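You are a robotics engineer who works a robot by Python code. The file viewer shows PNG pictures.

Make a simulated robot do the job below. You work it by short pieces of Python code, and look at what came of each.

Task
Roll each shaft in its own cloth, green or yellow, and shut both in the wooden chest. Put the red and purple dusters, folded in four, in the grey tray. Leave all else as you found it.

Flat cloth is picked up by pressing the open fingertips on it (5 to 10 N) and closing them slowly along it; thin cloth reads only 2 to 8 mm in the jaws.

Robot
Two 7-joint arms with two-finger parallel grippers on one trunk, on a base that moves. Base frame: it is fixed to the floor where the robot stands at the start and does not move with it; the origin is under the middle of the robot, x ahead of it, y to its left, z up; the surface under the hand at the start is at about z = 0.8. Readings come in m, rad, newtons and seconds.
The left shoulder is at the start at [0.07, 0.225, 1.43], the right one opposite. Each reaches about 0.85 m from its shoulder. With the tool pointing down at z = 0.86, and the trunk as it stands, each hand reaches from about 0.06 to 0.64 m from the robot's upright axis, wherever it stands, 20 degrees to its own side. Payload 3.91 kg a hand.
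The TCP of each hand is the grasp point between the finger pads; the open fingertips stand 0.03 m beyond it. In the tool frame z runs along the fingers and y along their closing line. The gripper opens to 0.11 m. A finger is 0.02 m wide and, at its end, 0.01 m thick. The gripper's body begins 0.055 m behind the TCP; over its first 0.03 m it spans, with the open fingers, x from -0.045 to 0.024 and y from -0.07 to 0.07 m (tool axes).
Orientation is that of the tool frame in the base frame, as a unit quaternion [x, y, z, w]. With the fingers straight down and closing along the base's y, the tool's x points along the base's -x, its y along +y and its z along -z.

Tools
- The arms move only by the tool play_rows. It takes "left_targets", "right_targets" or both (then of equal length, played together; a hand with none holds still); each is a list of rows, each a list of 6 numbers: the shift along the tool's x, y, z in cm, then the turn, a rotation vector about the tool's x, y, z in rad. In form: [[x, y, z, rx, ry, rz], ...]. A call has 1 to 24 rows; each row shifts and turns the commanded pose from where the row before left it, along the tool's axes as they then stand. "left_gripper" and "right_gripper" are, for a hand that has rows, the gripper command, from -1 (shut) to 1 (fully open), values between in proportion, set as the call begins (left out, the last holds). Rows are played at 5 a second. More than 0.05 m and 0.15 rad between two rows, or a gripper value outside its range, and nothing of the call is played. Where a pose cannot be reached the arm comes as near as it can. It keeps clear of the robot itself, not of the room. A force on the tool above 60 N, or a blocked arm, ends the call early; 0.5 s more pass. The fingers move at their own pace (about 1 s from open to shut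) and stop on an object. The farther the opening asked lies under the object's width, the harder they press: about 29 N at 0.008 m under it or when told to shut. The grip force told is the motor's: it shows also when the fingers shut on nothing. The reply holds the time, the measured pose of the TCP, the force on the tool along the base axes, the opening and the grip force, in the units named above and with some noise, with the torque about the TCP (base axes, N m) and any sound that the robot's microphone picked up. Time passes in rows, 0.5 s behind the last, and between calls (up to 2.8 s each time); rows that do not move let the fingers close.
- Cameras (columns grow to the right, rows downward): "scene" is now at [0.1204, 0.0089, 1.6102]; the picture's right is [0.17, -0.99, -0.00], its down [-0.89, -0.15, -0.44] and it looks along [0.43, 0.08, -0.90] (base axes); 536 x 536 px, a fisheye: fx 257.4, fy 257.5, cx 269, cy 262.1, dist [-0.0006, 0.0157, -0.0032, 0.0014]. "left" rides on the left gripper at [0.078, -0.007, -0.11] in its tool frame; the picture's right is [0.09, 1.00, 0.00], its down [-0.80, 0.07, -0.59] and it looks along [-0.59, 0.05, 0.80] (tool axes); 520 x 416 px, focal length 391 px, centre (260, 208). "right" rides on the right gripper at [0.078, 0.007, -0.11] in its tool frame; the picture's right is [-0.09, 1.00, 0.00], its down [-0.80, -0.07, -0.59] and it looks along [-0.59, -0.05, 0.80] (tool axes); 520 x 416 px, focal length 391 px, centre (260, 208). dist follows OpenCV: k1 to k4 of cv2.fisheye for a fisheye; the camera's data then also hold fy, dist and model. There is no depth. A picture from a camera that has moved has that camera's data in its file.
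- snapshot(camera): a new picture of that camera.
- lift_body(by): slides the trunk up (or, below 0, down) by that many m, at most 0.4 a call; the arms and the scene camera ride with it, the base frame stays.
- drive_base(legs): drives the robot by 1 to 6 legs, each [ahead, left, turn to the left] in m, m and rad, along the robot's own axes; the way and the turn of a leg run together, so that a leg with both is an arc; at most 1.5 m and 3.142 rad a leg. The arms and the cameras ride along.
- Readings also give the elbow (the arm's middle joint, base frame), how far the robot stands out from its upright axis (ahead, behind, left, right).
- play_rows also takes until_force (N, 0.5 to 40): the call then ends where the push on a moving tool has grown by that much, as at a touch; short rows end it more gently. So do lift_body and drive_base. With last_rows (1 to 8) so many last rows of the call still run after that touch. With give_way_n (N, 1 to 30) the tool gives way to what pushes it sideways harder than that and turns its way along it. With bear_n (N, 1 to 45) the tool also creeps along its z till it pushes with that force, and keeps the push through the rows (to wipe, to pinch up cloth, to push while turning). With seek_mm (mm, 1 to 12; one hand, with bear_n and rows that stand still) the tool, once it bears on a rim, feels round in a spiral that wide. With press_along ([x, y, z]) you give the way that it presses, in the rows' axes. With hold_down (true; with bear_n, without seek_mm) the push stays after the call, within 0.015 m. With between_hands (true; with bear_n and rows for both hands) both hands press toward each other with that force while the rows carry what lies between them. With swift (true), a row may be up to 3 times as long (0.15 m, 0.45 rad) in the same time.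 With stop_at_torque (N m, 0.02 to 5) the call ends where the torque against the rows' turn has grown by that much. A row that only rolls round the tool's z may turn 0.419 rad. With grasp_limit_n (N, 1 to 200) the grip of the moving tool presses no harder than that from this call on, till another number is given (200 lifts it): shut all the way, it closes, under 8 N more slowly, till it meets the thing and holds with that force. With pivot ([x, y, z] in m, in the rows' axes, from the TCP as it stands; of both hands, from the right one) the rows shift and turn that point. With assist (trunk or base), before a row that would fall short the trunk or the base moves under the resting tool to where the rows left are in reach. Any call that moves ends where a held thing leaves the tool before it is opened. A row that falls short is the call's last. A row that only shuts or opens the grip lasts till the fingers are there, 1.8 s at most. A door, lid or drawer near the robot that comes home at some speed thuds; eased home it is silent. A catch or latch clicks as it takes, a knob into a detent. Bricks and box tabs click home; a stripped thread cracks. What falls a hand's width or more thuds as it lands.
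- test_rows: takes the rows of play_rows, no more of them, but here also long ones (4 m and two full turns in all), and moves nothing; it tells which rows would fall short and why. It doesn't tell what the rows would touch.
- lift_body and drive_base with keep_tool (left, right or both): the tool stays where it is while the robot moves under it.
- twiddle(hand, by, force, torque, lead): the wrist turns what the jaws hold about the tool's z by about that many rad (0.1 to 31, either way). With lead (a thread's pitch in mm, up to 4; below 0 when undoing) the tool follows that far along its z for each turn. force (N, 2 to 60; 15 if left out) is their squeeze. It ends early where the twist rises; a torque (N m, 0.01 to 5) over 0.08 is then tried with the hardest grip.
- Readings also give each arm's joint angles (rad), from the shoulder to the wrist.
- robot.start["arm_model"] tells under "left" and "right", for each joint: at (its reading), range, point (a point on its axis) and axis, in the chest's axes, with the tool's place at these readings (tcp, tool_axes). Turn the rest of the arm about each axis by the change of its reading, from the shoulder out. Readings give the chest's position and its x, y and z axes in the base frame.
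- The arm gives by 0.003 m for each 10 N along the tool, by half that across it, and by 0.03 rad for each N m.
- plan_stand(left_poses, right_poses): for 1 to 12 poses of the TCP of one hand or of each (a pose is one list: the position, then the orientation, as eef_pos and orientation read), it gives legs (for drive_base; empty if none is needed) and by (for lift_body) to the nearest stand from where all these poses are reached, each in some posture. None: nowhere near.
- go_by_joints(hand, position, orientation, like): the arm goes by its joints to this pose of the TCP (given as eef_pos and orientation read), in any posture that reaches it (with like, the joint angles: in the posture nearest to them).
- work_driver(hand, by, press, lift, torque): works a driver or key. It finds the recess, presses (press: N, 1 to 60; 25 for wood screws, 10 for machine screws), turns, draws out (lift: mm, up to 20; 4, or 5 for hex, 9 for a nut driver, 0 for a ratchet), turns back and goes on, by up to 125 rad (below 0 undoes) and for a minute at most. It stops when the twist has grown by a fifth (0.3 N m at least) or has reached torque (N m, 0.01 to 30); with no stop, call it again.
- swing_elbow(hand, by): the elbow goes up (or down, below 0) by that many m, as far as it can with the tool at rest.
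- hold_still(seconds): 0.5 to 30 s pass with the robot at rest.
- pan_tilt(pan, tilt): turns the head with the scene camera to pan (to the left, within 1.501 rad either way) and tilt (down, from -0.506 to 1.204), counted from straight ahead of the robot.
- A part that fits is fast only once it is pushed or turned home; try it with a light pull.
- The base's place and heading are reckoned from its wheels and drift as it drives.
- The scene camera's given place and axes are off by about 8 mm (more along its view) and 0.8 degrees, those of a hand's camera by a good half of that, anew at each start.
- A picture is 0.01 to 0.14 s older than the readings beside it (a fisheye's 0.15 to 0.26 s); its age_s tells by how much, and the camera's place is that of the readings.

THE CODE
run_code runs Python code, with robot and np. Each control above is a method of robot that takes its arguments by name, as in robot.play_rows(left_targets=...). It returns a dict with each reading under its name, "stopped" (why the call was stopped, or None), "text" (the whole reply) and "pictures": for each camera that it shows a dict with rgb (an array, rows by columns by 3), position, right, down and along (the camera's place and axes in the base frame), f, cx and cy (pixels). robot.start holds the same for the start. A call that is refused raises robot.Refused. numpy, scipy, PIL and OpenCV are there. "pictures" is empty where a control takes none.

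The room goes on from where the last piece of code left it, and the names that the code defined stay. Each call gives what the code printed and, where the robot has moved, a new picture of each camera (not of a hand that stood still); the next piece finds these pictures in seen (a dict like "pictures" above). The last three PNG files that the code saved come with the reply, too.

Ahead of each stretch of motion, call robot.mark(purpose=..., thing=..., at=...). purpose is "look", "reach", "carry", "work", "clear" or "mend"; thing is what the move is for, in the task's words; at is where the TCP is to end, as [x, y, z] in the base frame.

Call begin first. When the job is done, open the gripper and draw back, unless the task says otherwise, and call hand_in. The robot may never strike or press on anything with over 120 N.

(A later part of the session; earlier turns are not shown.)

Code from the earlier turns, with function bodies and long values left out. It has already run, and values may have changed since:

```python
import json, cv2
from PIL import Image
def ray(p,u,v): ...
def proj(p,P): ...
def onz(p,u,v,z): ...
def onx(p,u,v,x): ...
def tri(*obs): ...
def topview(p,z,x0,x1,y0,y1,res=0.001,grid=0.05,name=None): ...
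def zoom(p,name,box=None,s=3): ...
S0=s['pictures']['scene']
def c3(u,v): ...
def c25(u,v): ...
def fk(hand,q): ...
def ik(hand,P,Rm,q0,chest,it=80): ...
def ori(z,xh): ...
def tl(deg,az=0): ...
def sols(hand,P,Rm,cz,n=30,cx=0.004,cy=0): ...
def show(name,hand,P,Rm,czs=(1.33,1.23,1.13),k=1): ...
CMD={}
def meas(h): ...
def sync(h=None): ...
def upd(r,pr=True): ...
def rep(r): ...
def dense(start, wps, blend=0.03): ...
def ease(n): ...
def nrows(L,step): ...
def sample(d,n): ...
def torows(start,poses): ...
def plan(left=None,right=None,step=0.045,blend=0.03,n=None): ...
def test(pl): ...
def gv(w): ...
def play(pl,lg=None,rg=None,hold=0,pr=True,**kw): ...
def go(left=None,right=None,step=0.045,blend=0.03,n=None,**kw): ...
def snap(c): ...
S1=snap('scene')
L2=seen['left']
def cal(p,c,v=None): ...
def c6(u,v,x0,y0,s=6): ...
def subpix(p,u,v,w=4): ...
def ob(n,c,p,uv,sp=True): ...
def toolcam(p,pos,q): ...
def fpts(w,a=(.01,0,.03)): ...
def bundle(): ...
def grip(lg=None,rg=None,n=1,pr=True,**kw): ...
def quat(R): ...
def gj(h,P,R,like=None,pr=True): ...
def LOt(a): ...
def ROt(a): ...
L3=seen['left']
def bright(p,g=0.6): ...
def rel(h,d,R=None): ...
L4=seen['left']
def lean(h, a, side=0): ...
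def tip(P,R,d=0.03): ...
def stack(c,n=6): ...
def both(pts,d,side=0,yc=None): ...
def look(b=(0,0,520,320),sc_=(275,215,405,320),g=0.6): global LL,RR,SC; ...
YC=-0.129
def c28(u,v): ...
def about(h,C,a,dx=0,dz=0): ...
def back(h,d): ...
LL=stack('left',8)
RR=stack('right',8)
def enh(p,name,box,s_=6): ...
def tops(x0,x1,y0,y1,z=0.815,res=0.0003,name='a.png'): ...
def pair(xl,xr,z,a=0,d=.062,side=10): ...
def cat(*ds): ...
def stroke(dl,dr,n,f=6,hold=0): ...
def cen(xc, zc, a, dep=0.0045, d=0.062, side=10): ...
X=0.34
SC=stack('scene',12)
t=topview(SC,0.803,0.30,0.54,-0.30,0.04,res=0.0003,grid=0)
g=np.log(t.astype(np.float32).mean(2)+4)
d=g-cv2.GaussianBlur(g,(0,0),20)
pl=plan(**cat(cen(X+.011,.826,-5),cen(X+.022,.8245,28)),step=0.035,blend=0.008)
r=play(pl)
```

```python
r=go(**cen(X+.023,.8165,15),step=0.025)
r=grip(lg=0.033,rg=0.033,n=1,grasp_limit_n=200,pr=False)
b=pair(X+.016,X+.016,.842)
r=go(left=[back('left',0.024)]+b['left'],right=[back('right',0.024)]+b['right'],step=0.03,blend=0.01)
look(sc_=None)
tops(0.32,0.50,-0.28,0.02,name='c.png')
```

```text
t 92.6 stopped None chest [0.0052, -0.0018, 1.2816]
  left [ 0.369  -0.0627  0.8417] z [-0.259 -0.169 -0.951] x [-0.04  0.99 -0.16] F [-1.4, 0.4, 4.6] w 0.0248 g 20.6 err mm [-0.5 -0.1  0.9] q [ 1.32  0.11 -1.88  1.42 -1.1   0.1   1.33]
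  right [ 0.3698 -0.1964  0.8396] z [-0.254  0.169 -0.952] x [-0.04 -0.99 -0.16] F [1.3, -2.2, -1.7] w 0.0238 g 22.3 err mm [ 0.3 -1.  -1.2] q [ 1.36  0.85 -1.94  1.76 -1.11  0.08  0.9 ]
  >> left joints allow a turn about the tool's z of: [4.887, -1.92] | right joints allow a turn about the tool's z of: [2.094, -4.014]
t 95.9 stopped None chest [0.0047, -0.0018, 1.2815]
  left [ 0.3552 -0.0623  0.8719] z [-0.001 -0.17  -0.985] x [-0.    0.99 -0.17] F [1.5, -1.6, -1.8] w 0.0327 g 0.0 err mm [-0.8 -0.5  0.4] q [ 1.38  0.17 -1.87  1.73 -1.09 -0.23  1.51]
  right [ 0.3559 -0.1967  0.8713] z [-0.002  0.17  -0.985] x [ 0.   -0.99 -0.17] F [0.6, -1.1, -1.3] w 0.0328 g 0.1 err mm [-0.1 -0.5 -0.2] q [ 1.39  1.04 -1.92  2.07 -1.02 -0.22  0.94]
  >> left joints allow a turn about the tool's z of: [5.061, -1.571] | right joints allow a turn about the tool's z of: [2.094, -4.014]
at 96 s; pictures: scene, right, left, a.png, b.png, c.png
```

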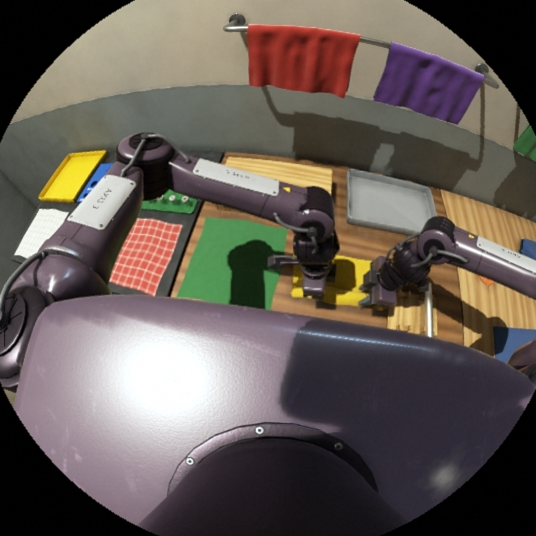

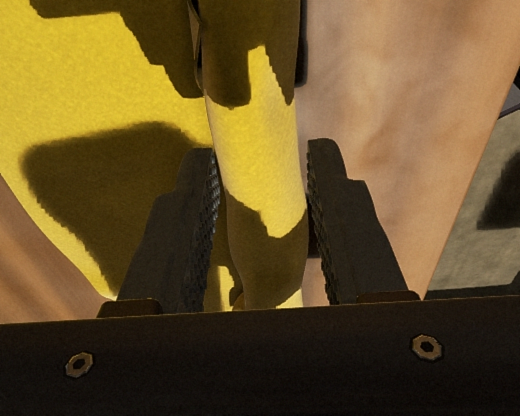

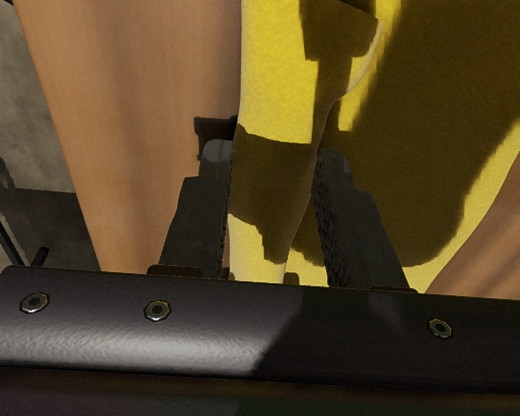

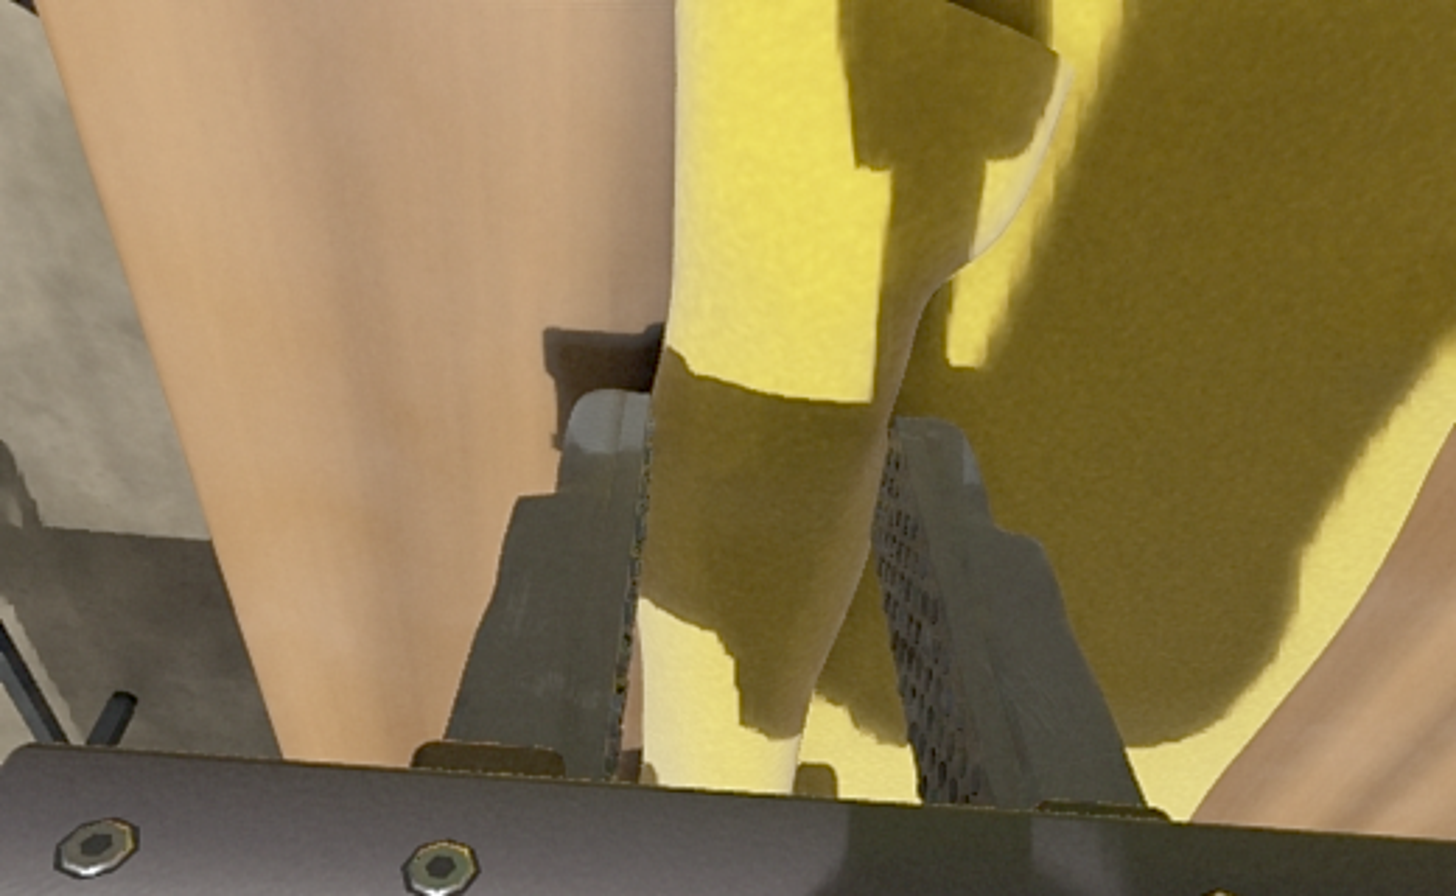

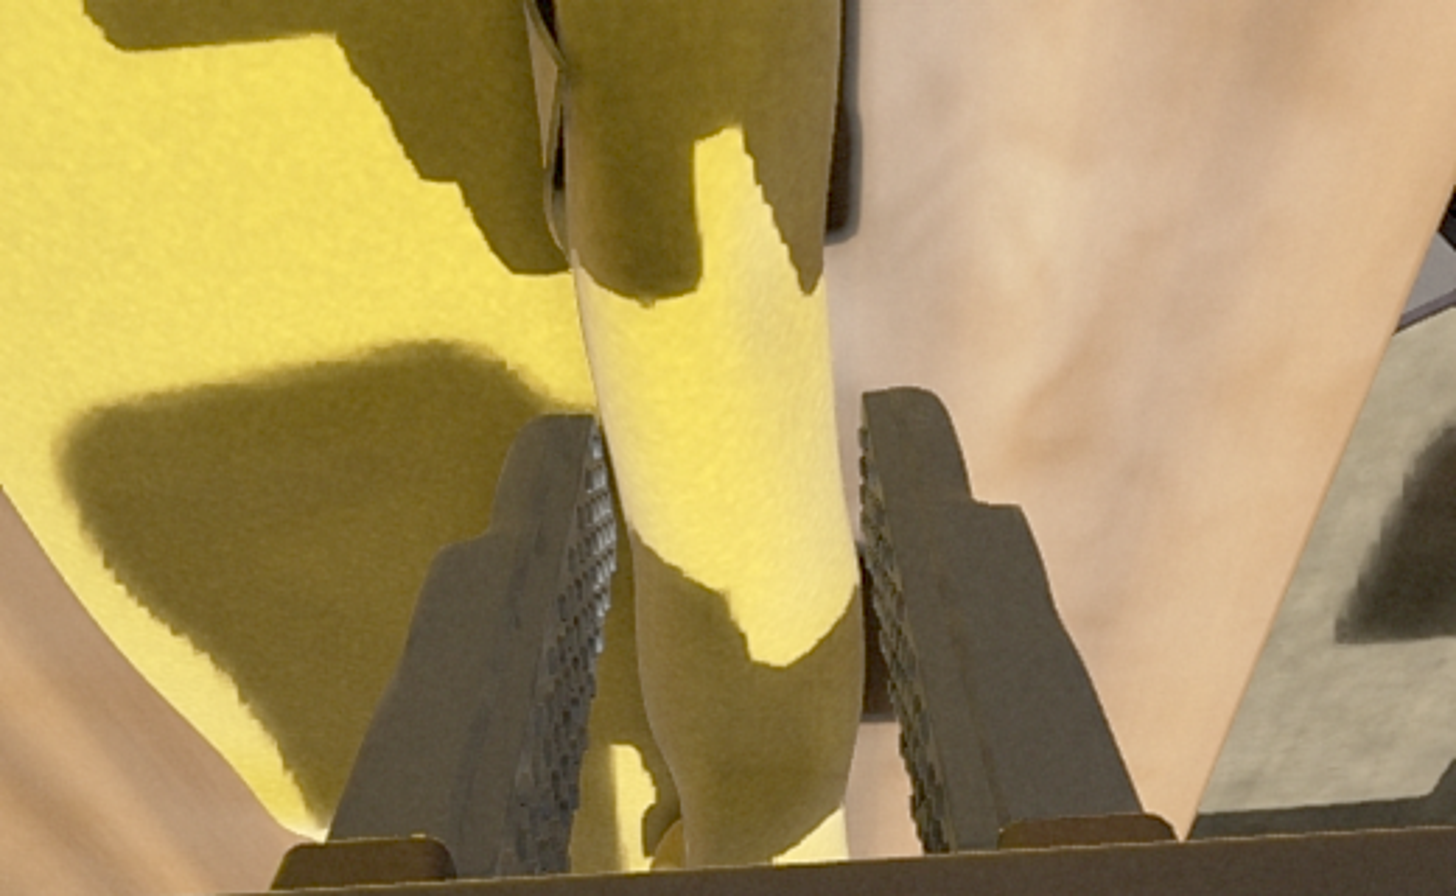

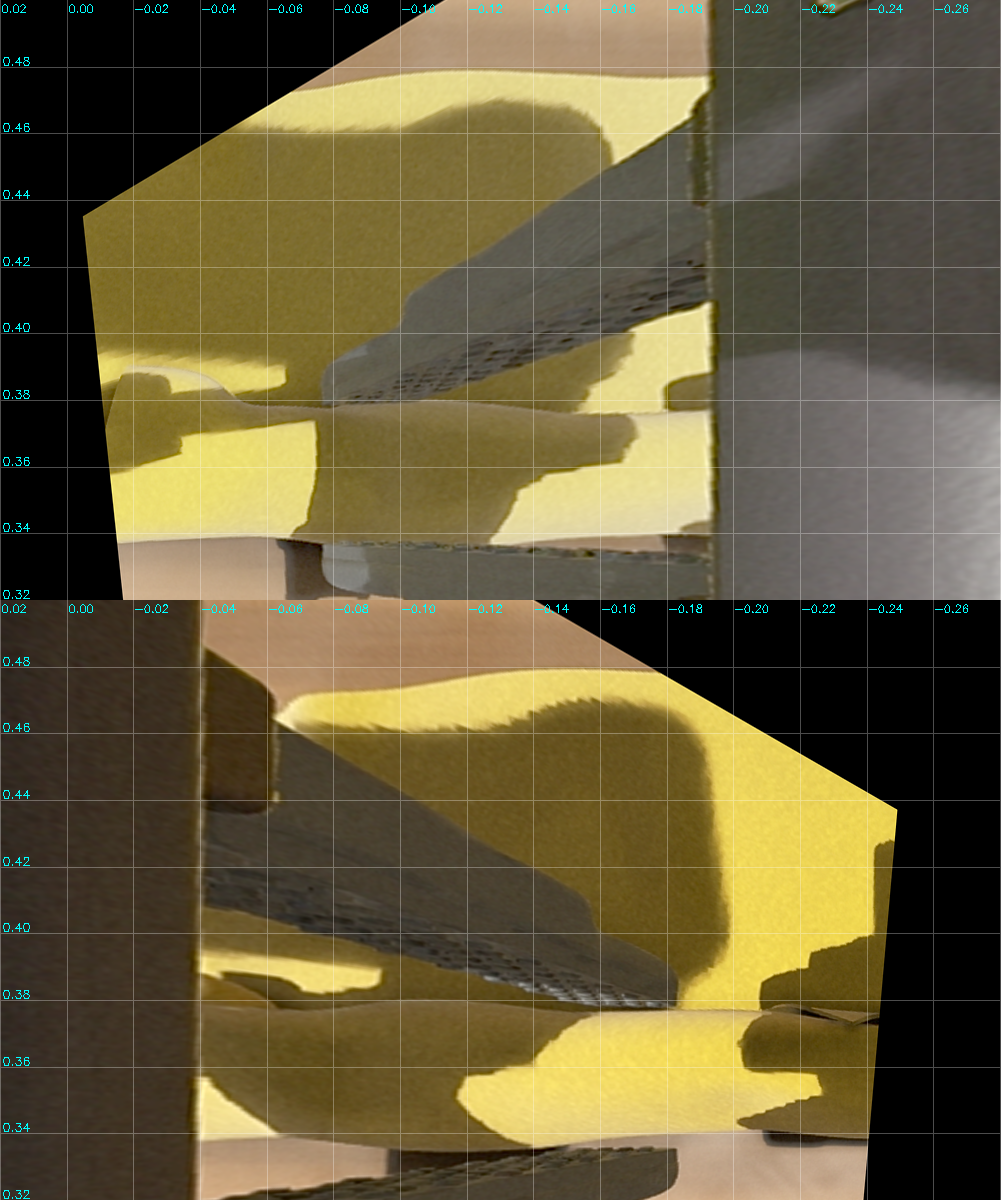

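```python
def roll_stroke(cl,cr,trav=.06,ztop=.8295,f=6,gap=.012,nxt=.027,zup=.843,first=False,off=.015):
    r=go(**cat(pair(cl-off,cr-off,zup-.002),pair(cl-off,cr-off,ztop)),step=0.012,blend=0.004,lg=gap,rg=gap,pr=False) if first else go(**pair(cl-off,cr-off,ztop),n=2,pr=False)
    n=11
    pl={h:[CMD[h]]*2+[(CMD[h][0]+np.array([trav*(i+1)/n,0,0]),CMD[h][1]) for i in range(n)] for h in('left','right')}
    r=play(pl,bear_n=f)
    if r['stopped']: return r
    e=lambda h:(CMD[h][0]+.03*CMD[h][1][:,2])
    r=go(**cat(pair(e('left')[0],e('right')[0],zup-.002),pair(cl+nxt-off,cr+nxt-off,zup)),step=0.025,blend=0.006,pr=False)
    sync();return r
robot.mark(purpose='work',thing='brass shaft in the yellow cloth',at=[0.41,YC-.067,0.857])
r=grip(lg=0.012,rg=0.012,n=1,pr=False)
r=roll_stroke(.363,.363)
look(sc_=None);tops(0.34,0.52,-0.28,0.02,name='c.png')
```

```text
t 100.5 stopped None chest [0.0046, -0.0015, 1.2815]
  left [ 0.4087 -0.0633  0.8557] z [-0.005 -0.169 -0.986] x [-0.    0.99 -0.17] F [-1.9, 1.4, 5.9] w 0.0117 g 0.3 err mm [ 0.7 -1.5 -3.3] q [ 1.36  0.14 -1.87  1.52 -1.06 -0.15  1.35]
  right [ 0.4087 -0.1957  0.8553] z [-0.005  0.17  -0.985] x [ 0.   -0.99 -0.17] F [1.3, -1.7, 4.3] w 0.0118 g 0.0 err mm [ 0.7  0.5 -3.7] q [ 1.36  0.93 -1.88  1.86 -1.01 -0.14  0.86]
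  >> left joints allow a turn about the tool's z of: [4.887, -1.92] | right joints allow a turn about the tool's z of: [2.269, -4.014]
at 102 s; pictures: scene, right, left, a.png, b.png, c.png
```

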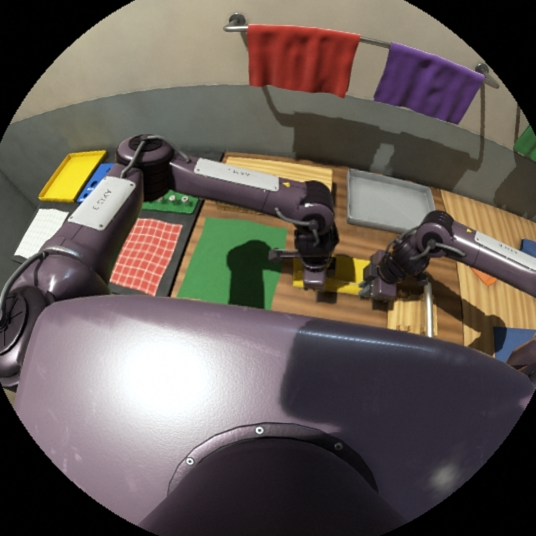

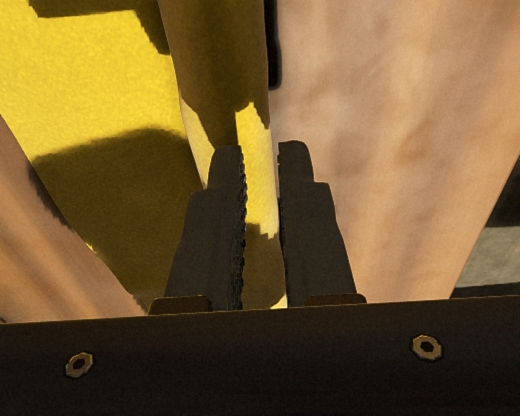

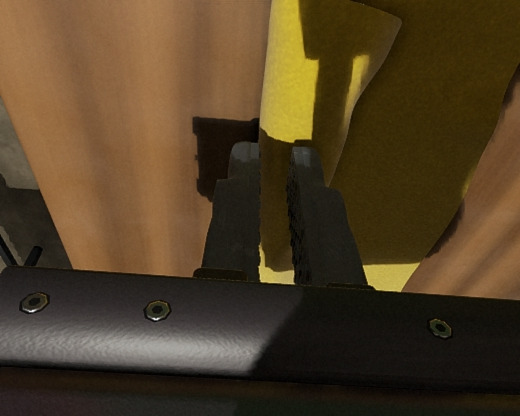

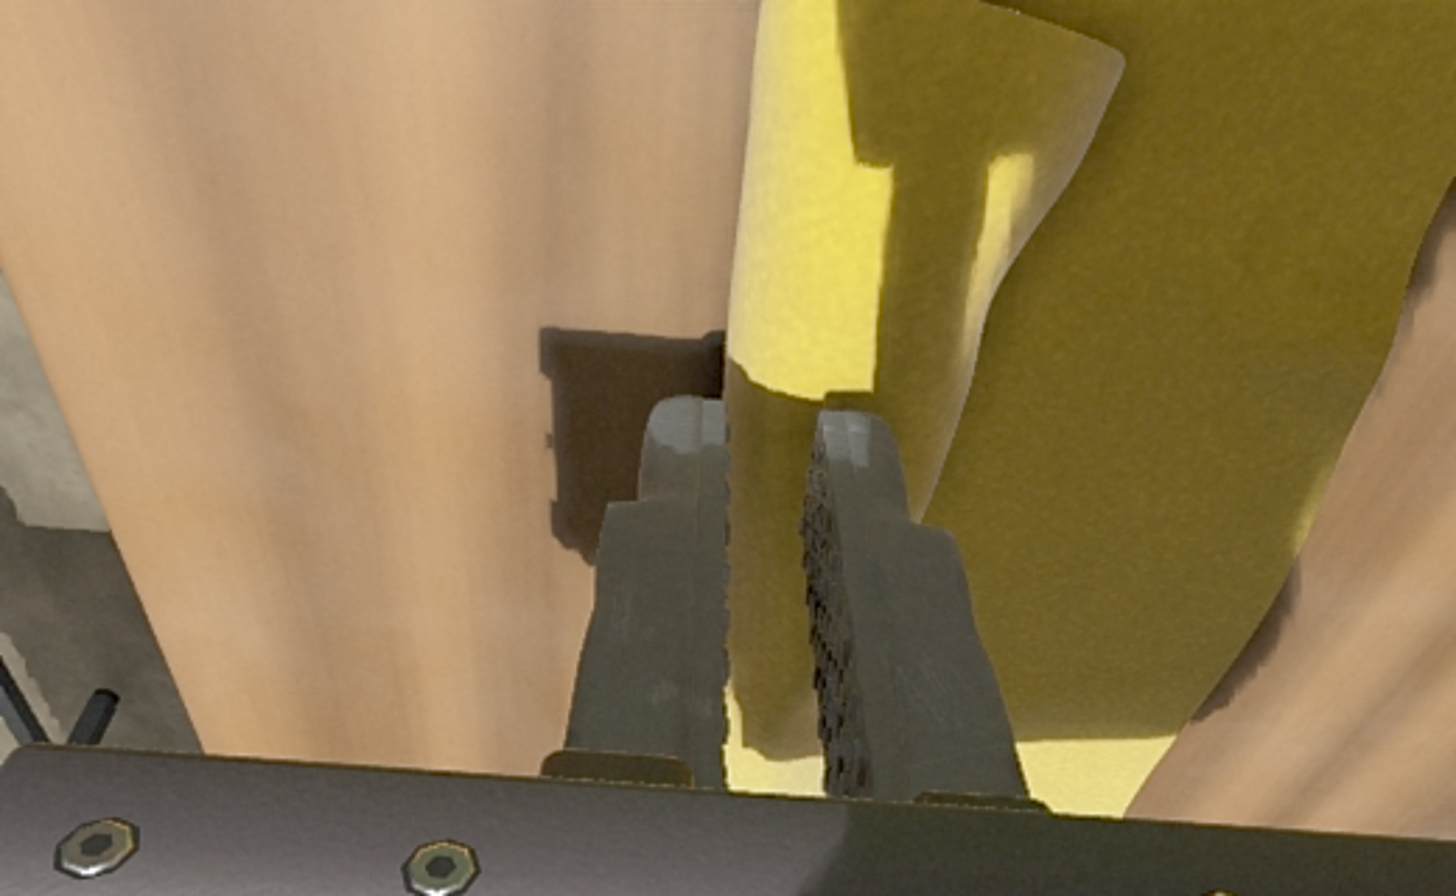

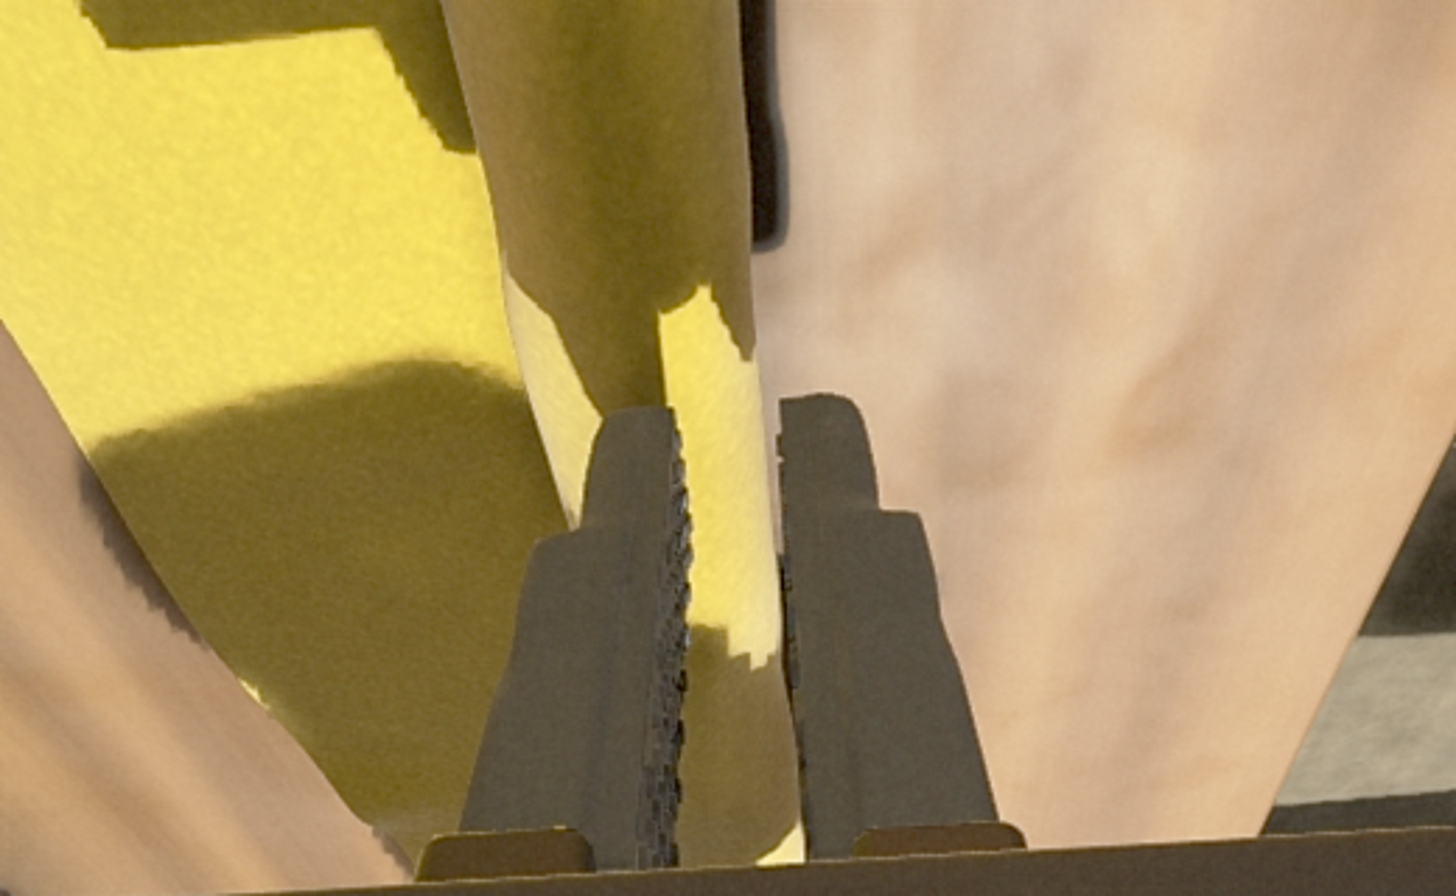

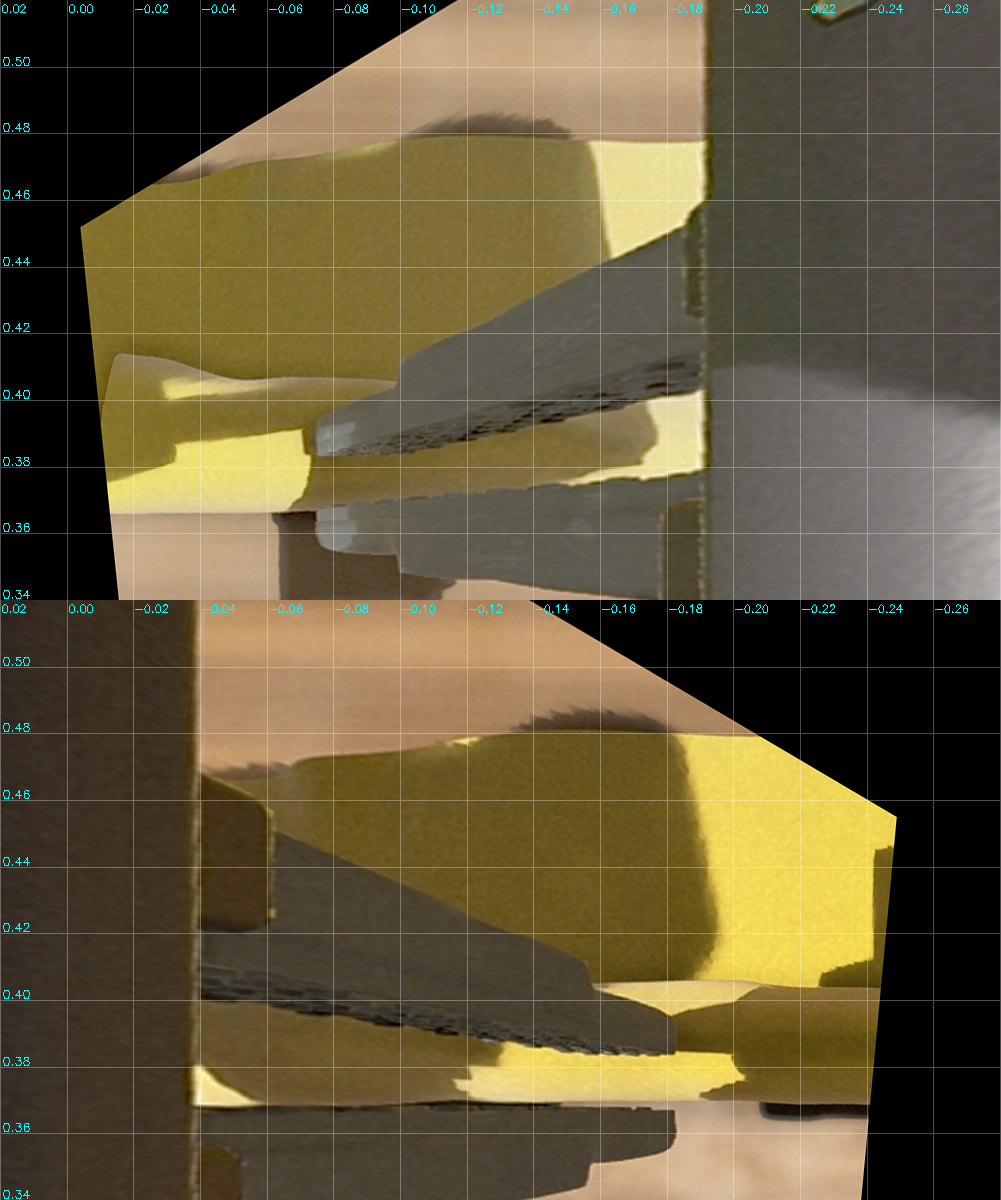

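```python
robot.mark(purpose='work',thing='brass shaft in the yellow cloth',at=[0.437,YC-.067,0.857])
r=roll_stroke(.391,.391,trav=.062,nxt=.029)
LL=stack('left',2);RR=stack('right',2);tops(0.37,0.52,-0.28,0.02,name='c.png')
```

```text
t 105.9 stopped None chest [0.0048, -0.0012, 1.2815]
  left [ 0.4379 -0.0637  0.8559] z [-0.002 -0.173 -0.985] x [ 0.    0.98 -0.17] F [-1.9, -0.2, 5.2] w 0.0117 g 0.2 err mm [-0.1 -1.9 -3.1] q [ 1.36  0.12 -1.85  1.41 -1.07 -0.11  1.26]
  right [ 0.4388 -0.1949  0.8568] z [ 0.002  0.175 -0.985] x [ 0.   -0.98 -0.17] F [-0.5, -1.5, 2.9] w 0.0118 g 0.1 err mm [ 0.8  1.3 -2.2] q [ 1.35  0.88 -1.84  1.76 -1.03 -0.1   0.82]
  >> left joints allow a turn about the tool's z of: [4.712, -2.094] | right joints allow a turn about the tool's z of: [2.269, -4.014]
at 107 s; pictures: scene, right, left, c.png
```

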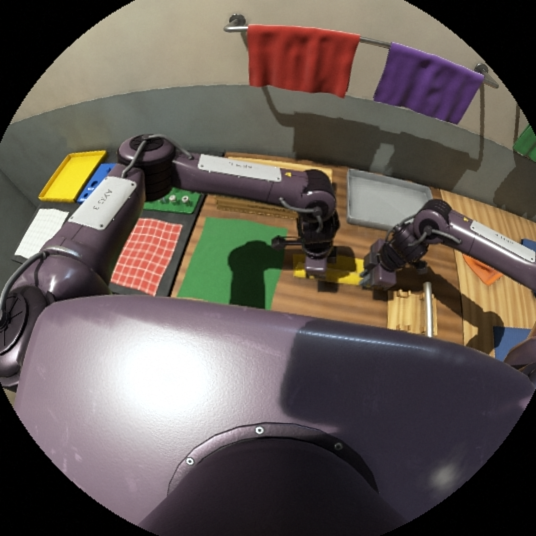

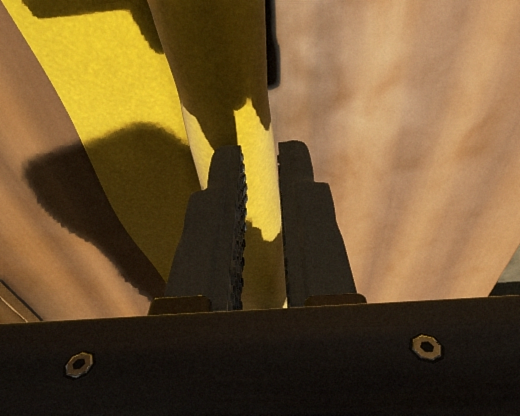

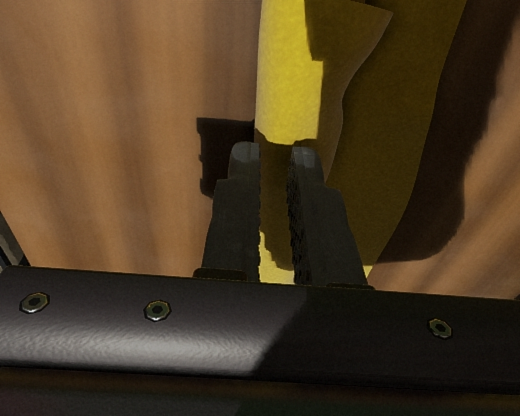

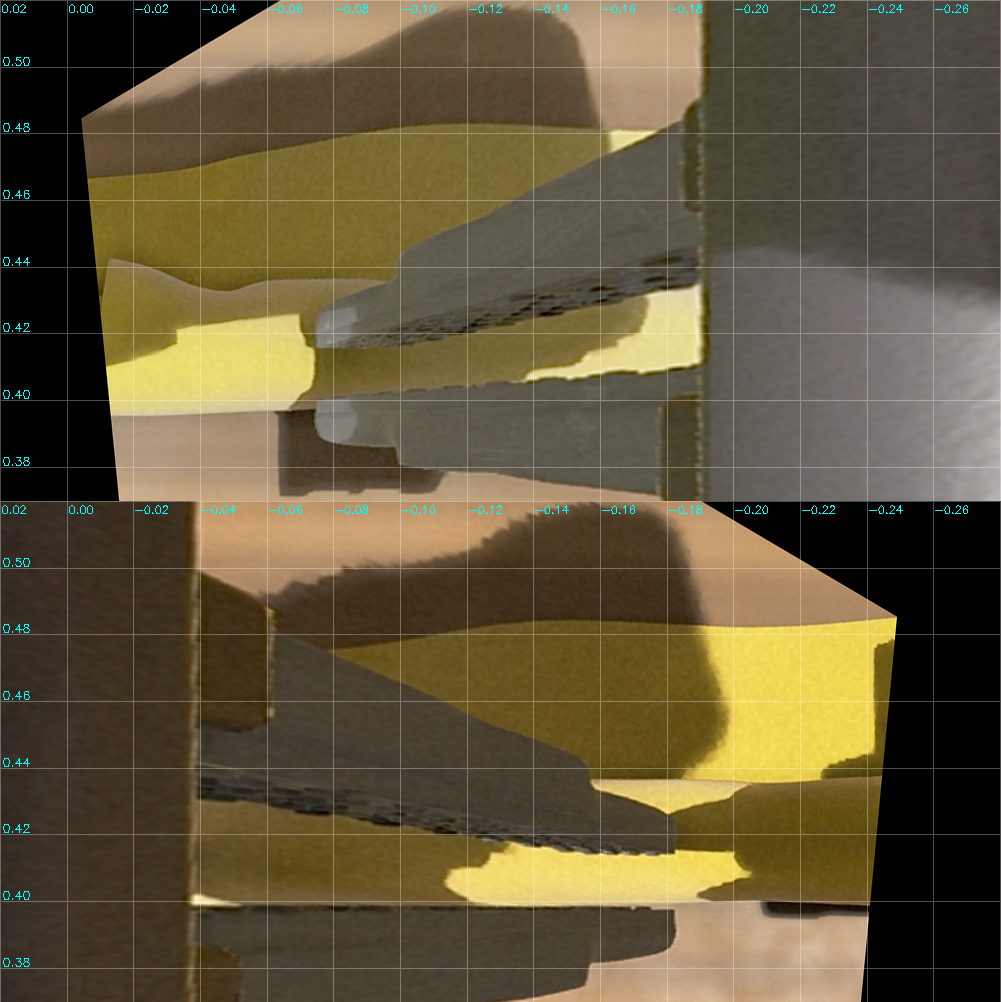

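```python
robot.mark(purpose='work',thing='brass shaft in the yellow cloth',at=[0.468,YC-.067,0.858])
r=roll_stroke(.420,.420,trav=.064,nxt=.031,ztop=.831,zup=.845)
LL=stack('left',2);RR=stack('right',2);tops(0.39,0.52,-0.28,0.02,name='c.png')
```

```text
t 111.8 stopped None chest [0.0057, -0.0013, 1.2814]
  left [ 0.4693 -0.0622  0.8554] z [-0.    -0.175 -0.985] x [ 0.    0.98 -0.17] F [-1.1, -0.2, 0.2] w 0.0116 g 0.0 err mm [ 0.3 -0.4 -5.1] q [ 1.36  0.1  -1.83  1.28 -1.08 -0.07  1.18]
  right [ 0.4695 -0.1949  0.8571] z [-0.003  0.177 -0.984] x [ 0.01 -0.98 -0.18] F [1.4, 1.1, 4.2] w 0.0117 g 0.1 err mm [ 0.5  1.3 -3.4] q [ 1.34  0.82 -1.8   1.63 -1.06 -0.05  0.77]
  >> left joints allow a turn about the tool's z of: [4.712, -2.094] | right joints allow a turn about the tool's z of: [2.269, -4.014]
at 113 s; pictures: scene, right, left, c.png
```

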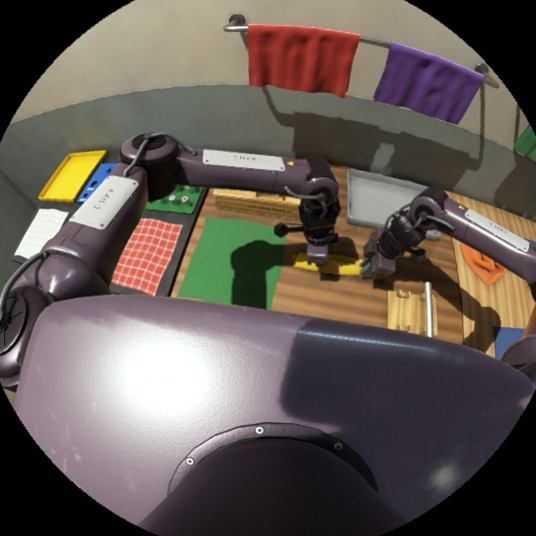

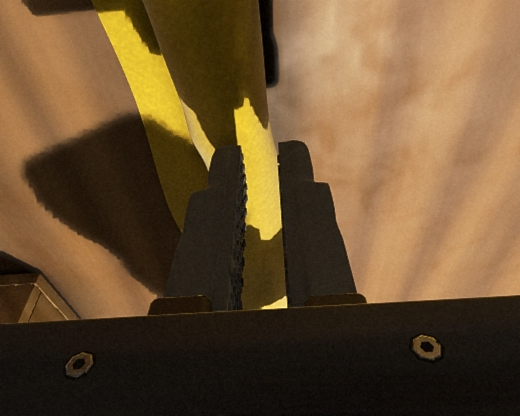

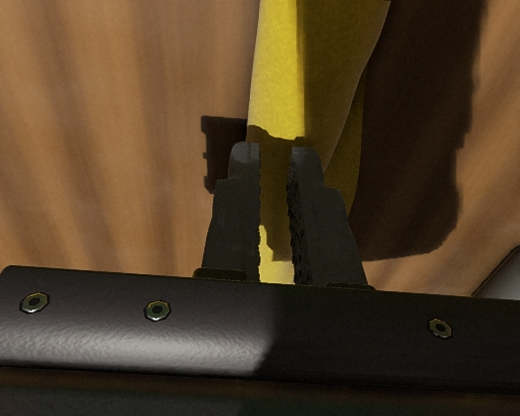

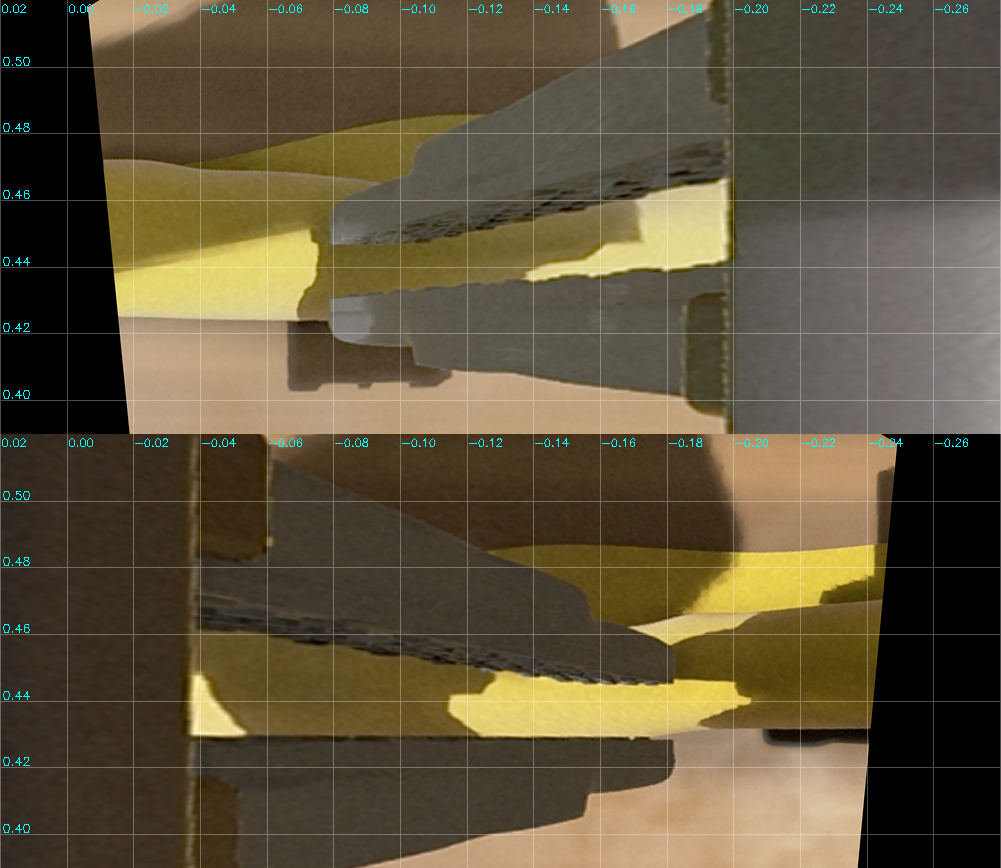

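```python
robot.mark(purpose='work',thing='brass shaft in the yellow cloth',at=[0.497,YC-.067,0.858])
r=go(**pair(.434,.435,.831),n=2,pr=False)
n=11;trav=.062
pl={h:[CMD[h]]*2+[(CMD[h][0]+np.array([trav*(i+1)/n,0,0]),CMD[h][1]) for i in range(n)] for h in('left','right')}
r=play(pl,bear_n=6)
robot.mark(purpose='clear',thing='brass shaft in the yellow cloth',at=[0.47,-0.26,0.93])
r=go(left=[rel('left',[0,0,.02]),([0.46,0.0,0.93],lean('left',0,5))],right=[rel('right',[0,0,.02]),([0.46,-0.27,0.93],lean('right',0,5))],step=0.035,blend=0.012)
sync()
look(sc_=(275,205,425,320))
```

```text
t 117.1 stopped None chest [0.0057, -0.0013, 1.2815]
  left [ 0.4965 -0.0626  0.8558] z [ 0.001 -0.172 -0.985] x [-0.01  0.99 -0.17] F [-2.0, 0.9, 4.5] w 0.0116 g 0.1 err mm [ 0.5 -0.8 -4.7] q [ 1.35  0.05 -1.82  1.15 -1.09 -0.02  1.1 ]
  right [ 0.4971 -0.195   0.8576] z [-0.001  0.179 -0.984] x [-0.   -0.98 -0.18] F [-0.4, -0.9, 5.6] w 0.0118 g 0.1 err mm [ 0.1  1.2 -2.9] q [ 1.34  0.76 -1.76  1.51 -1.08 -0.02  0.73]
  >> left joints allow a turn about the tool's z of: [4.712, -2.618] | right joints allow a turn about the tool's z of: [2.443, -4.014]
t 118.7 stopped None chest [0.0053, -0.0015, 1.2815]
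  left [0.4595 0.0007 0.9288] z [ 0.003 -0.09  -0.996] x [ 0.    1.   -0.09] F [0.8, -1.0, -2.0] w 0.0117 g 0.1 err mm [-0.5  0.7 -1.2] q [ 1.47  0.28 -1.73  1.56 -1.29 -0.07  1.26]
  right [ 0.4586 -0.2707  0.9293] z [ 0.004  0.083 -0.997] x [ 0.   -1.   -0.08] F [1.8, 0.5, -0.7] w 0.0118 g 0.1 err mm [-1.4 -0.7 -0.7] q [ 1.47  1.03 -1.72  1.78 -1.28 -0.05  0.73]
  >> left joints allow a turn about the tool's z of: [4.712, -1.745] | right joints allow a turn about the tool's z of: [2.269, -3.84]
at 119 s; pictures: scene, right, left, a.png, b.png, c.png
```

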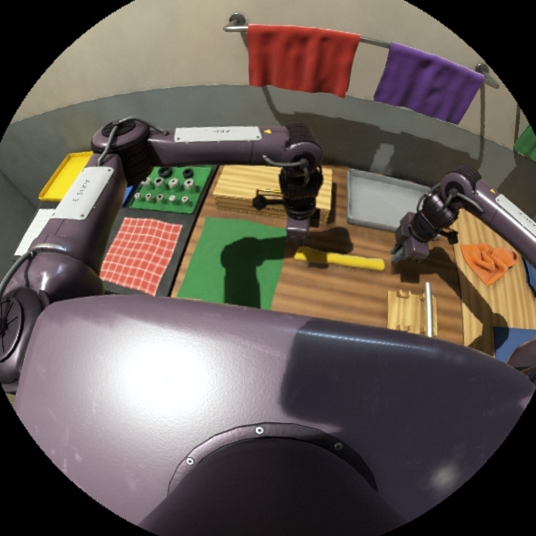

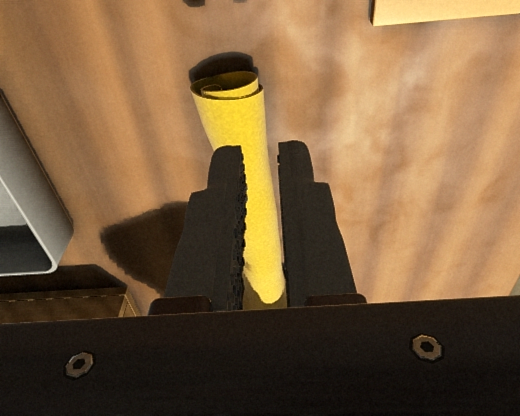

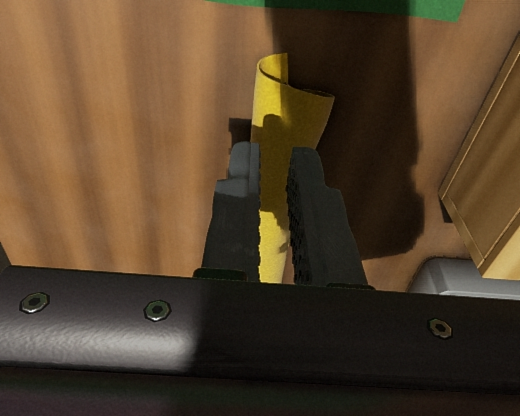

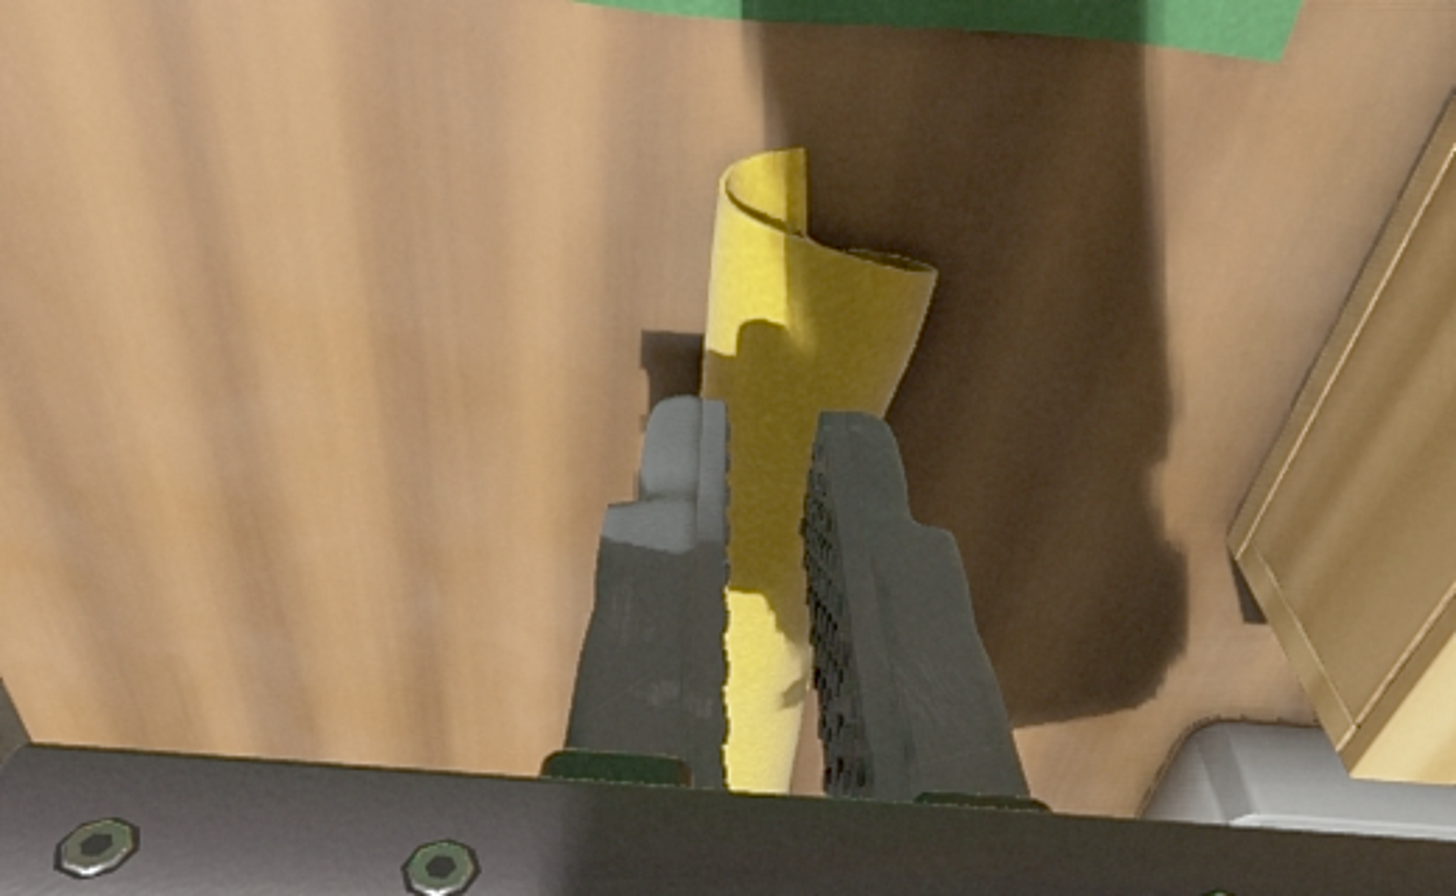

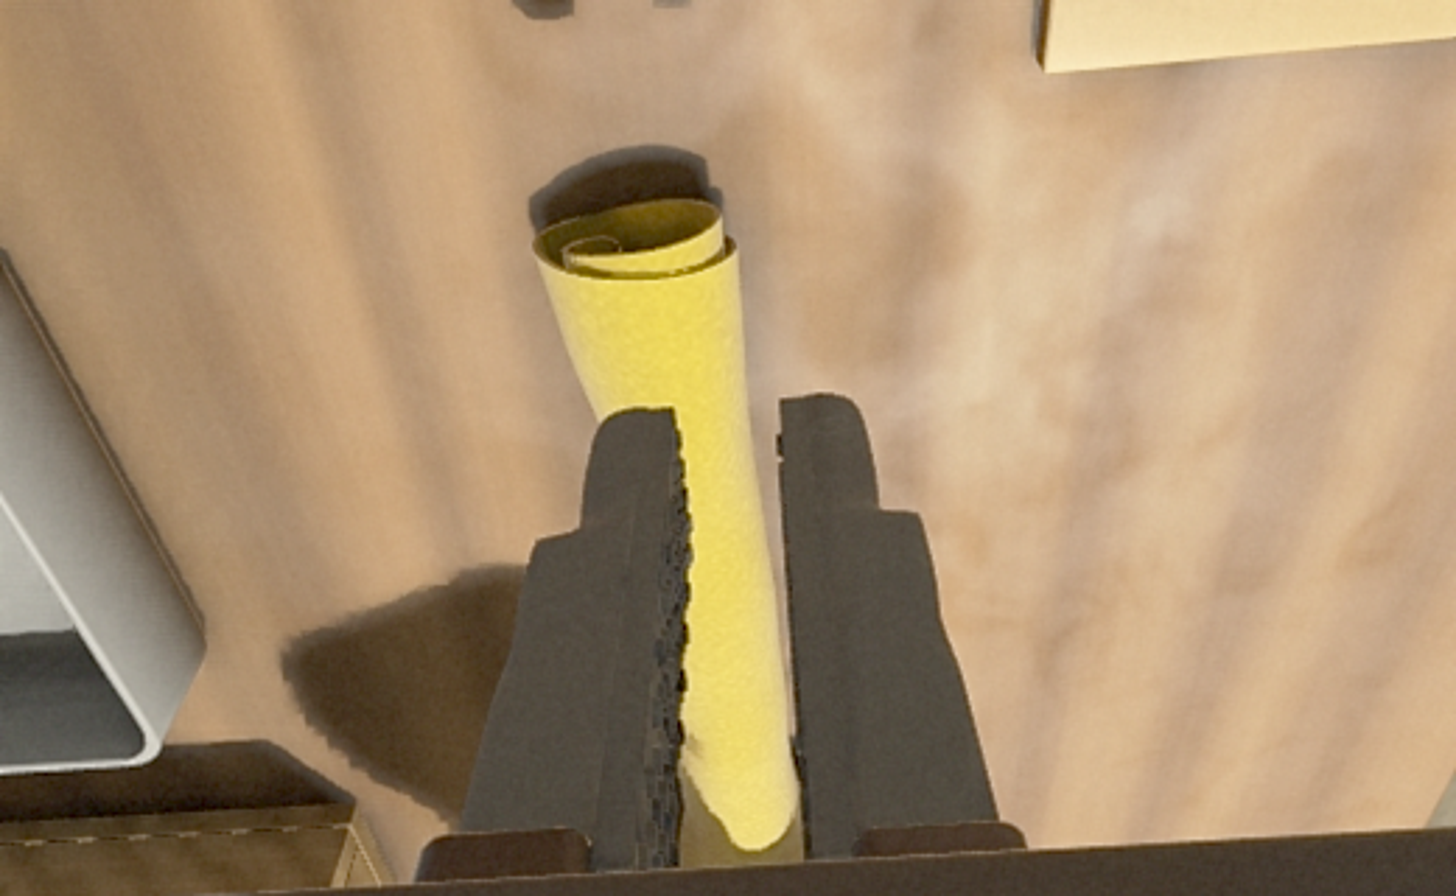

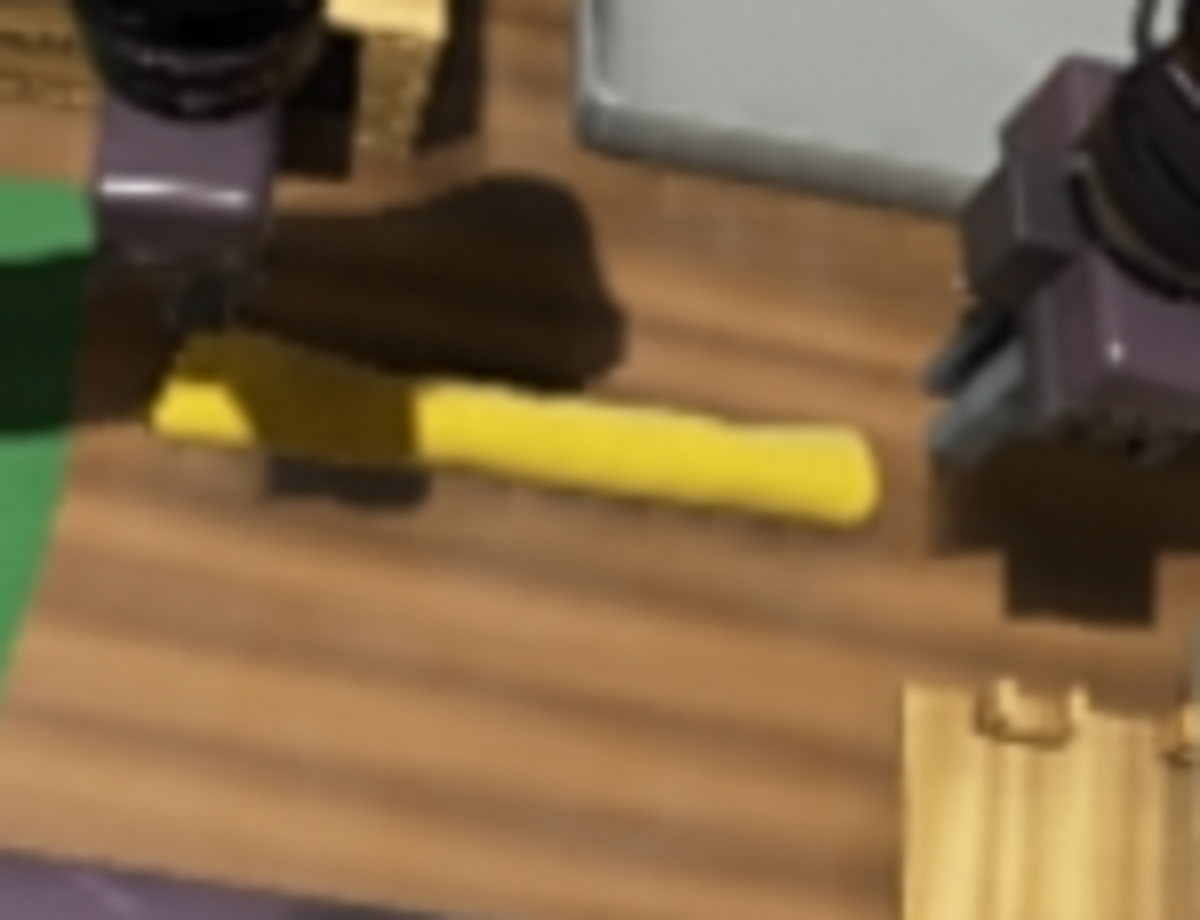

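```python
a=bright(S1,0.4);zoom(a,'a.png',(20,240,200,320),8)
a=bright(S0,0.4);zoom(a,'b.png',(20,250,200,330),8)
# base outline seen from two heights of the left camera
for u2,u3 in[((250,270),(62,103)),((432,280),(133,108))]:
    print(tri((cal(L2,'left'),*c3(*u2)),(cal(L3,'left'),*u3)))
print(tri((cal(L2,'left'),*c3(210,184)),(cal(L3,'left'),39,68),(cal(L4,'left'),32,70)))
for z in(0.2,0.3): print([onz(cal(L2,'left'),*c3(*u),z) for u in[(30,115),(70,165),(250,270),(432,280),(500,245)]])
```

```text
(array([-0.1192, -0.3061,  0.121 ]), [0.0023, 0.0023])
(array([ 0.0769, -0.2467,  0.2551]), [0.001, 0.001])
(array([-0.0845, -0.1912,  0.248 ]), [0.0009, 0.0007, 0.0009])
[array([-0.2327, -0.1665,  0.2   ]), array([-0.212 , -0.2013,  0.2   ]), array([-0.0868, -0.2729,  0.2   ]), array([ 0.0613, -0.2674,  0.2   ]), array([ 0.1186, -0.2329,  0.2   ])]
[array([-0.1748, -0.1383,  0.3   ]), array([-0.1563, -0.1695,  0.3   ]), array([-0.0442, -0.2335,  0.3   ]), array([ 0.0882, -0.2286,  0.3   ]), array([ 0.1395, -0.1978,  0.3   ])]
at 119 s; pictures: a.png, b.png
```

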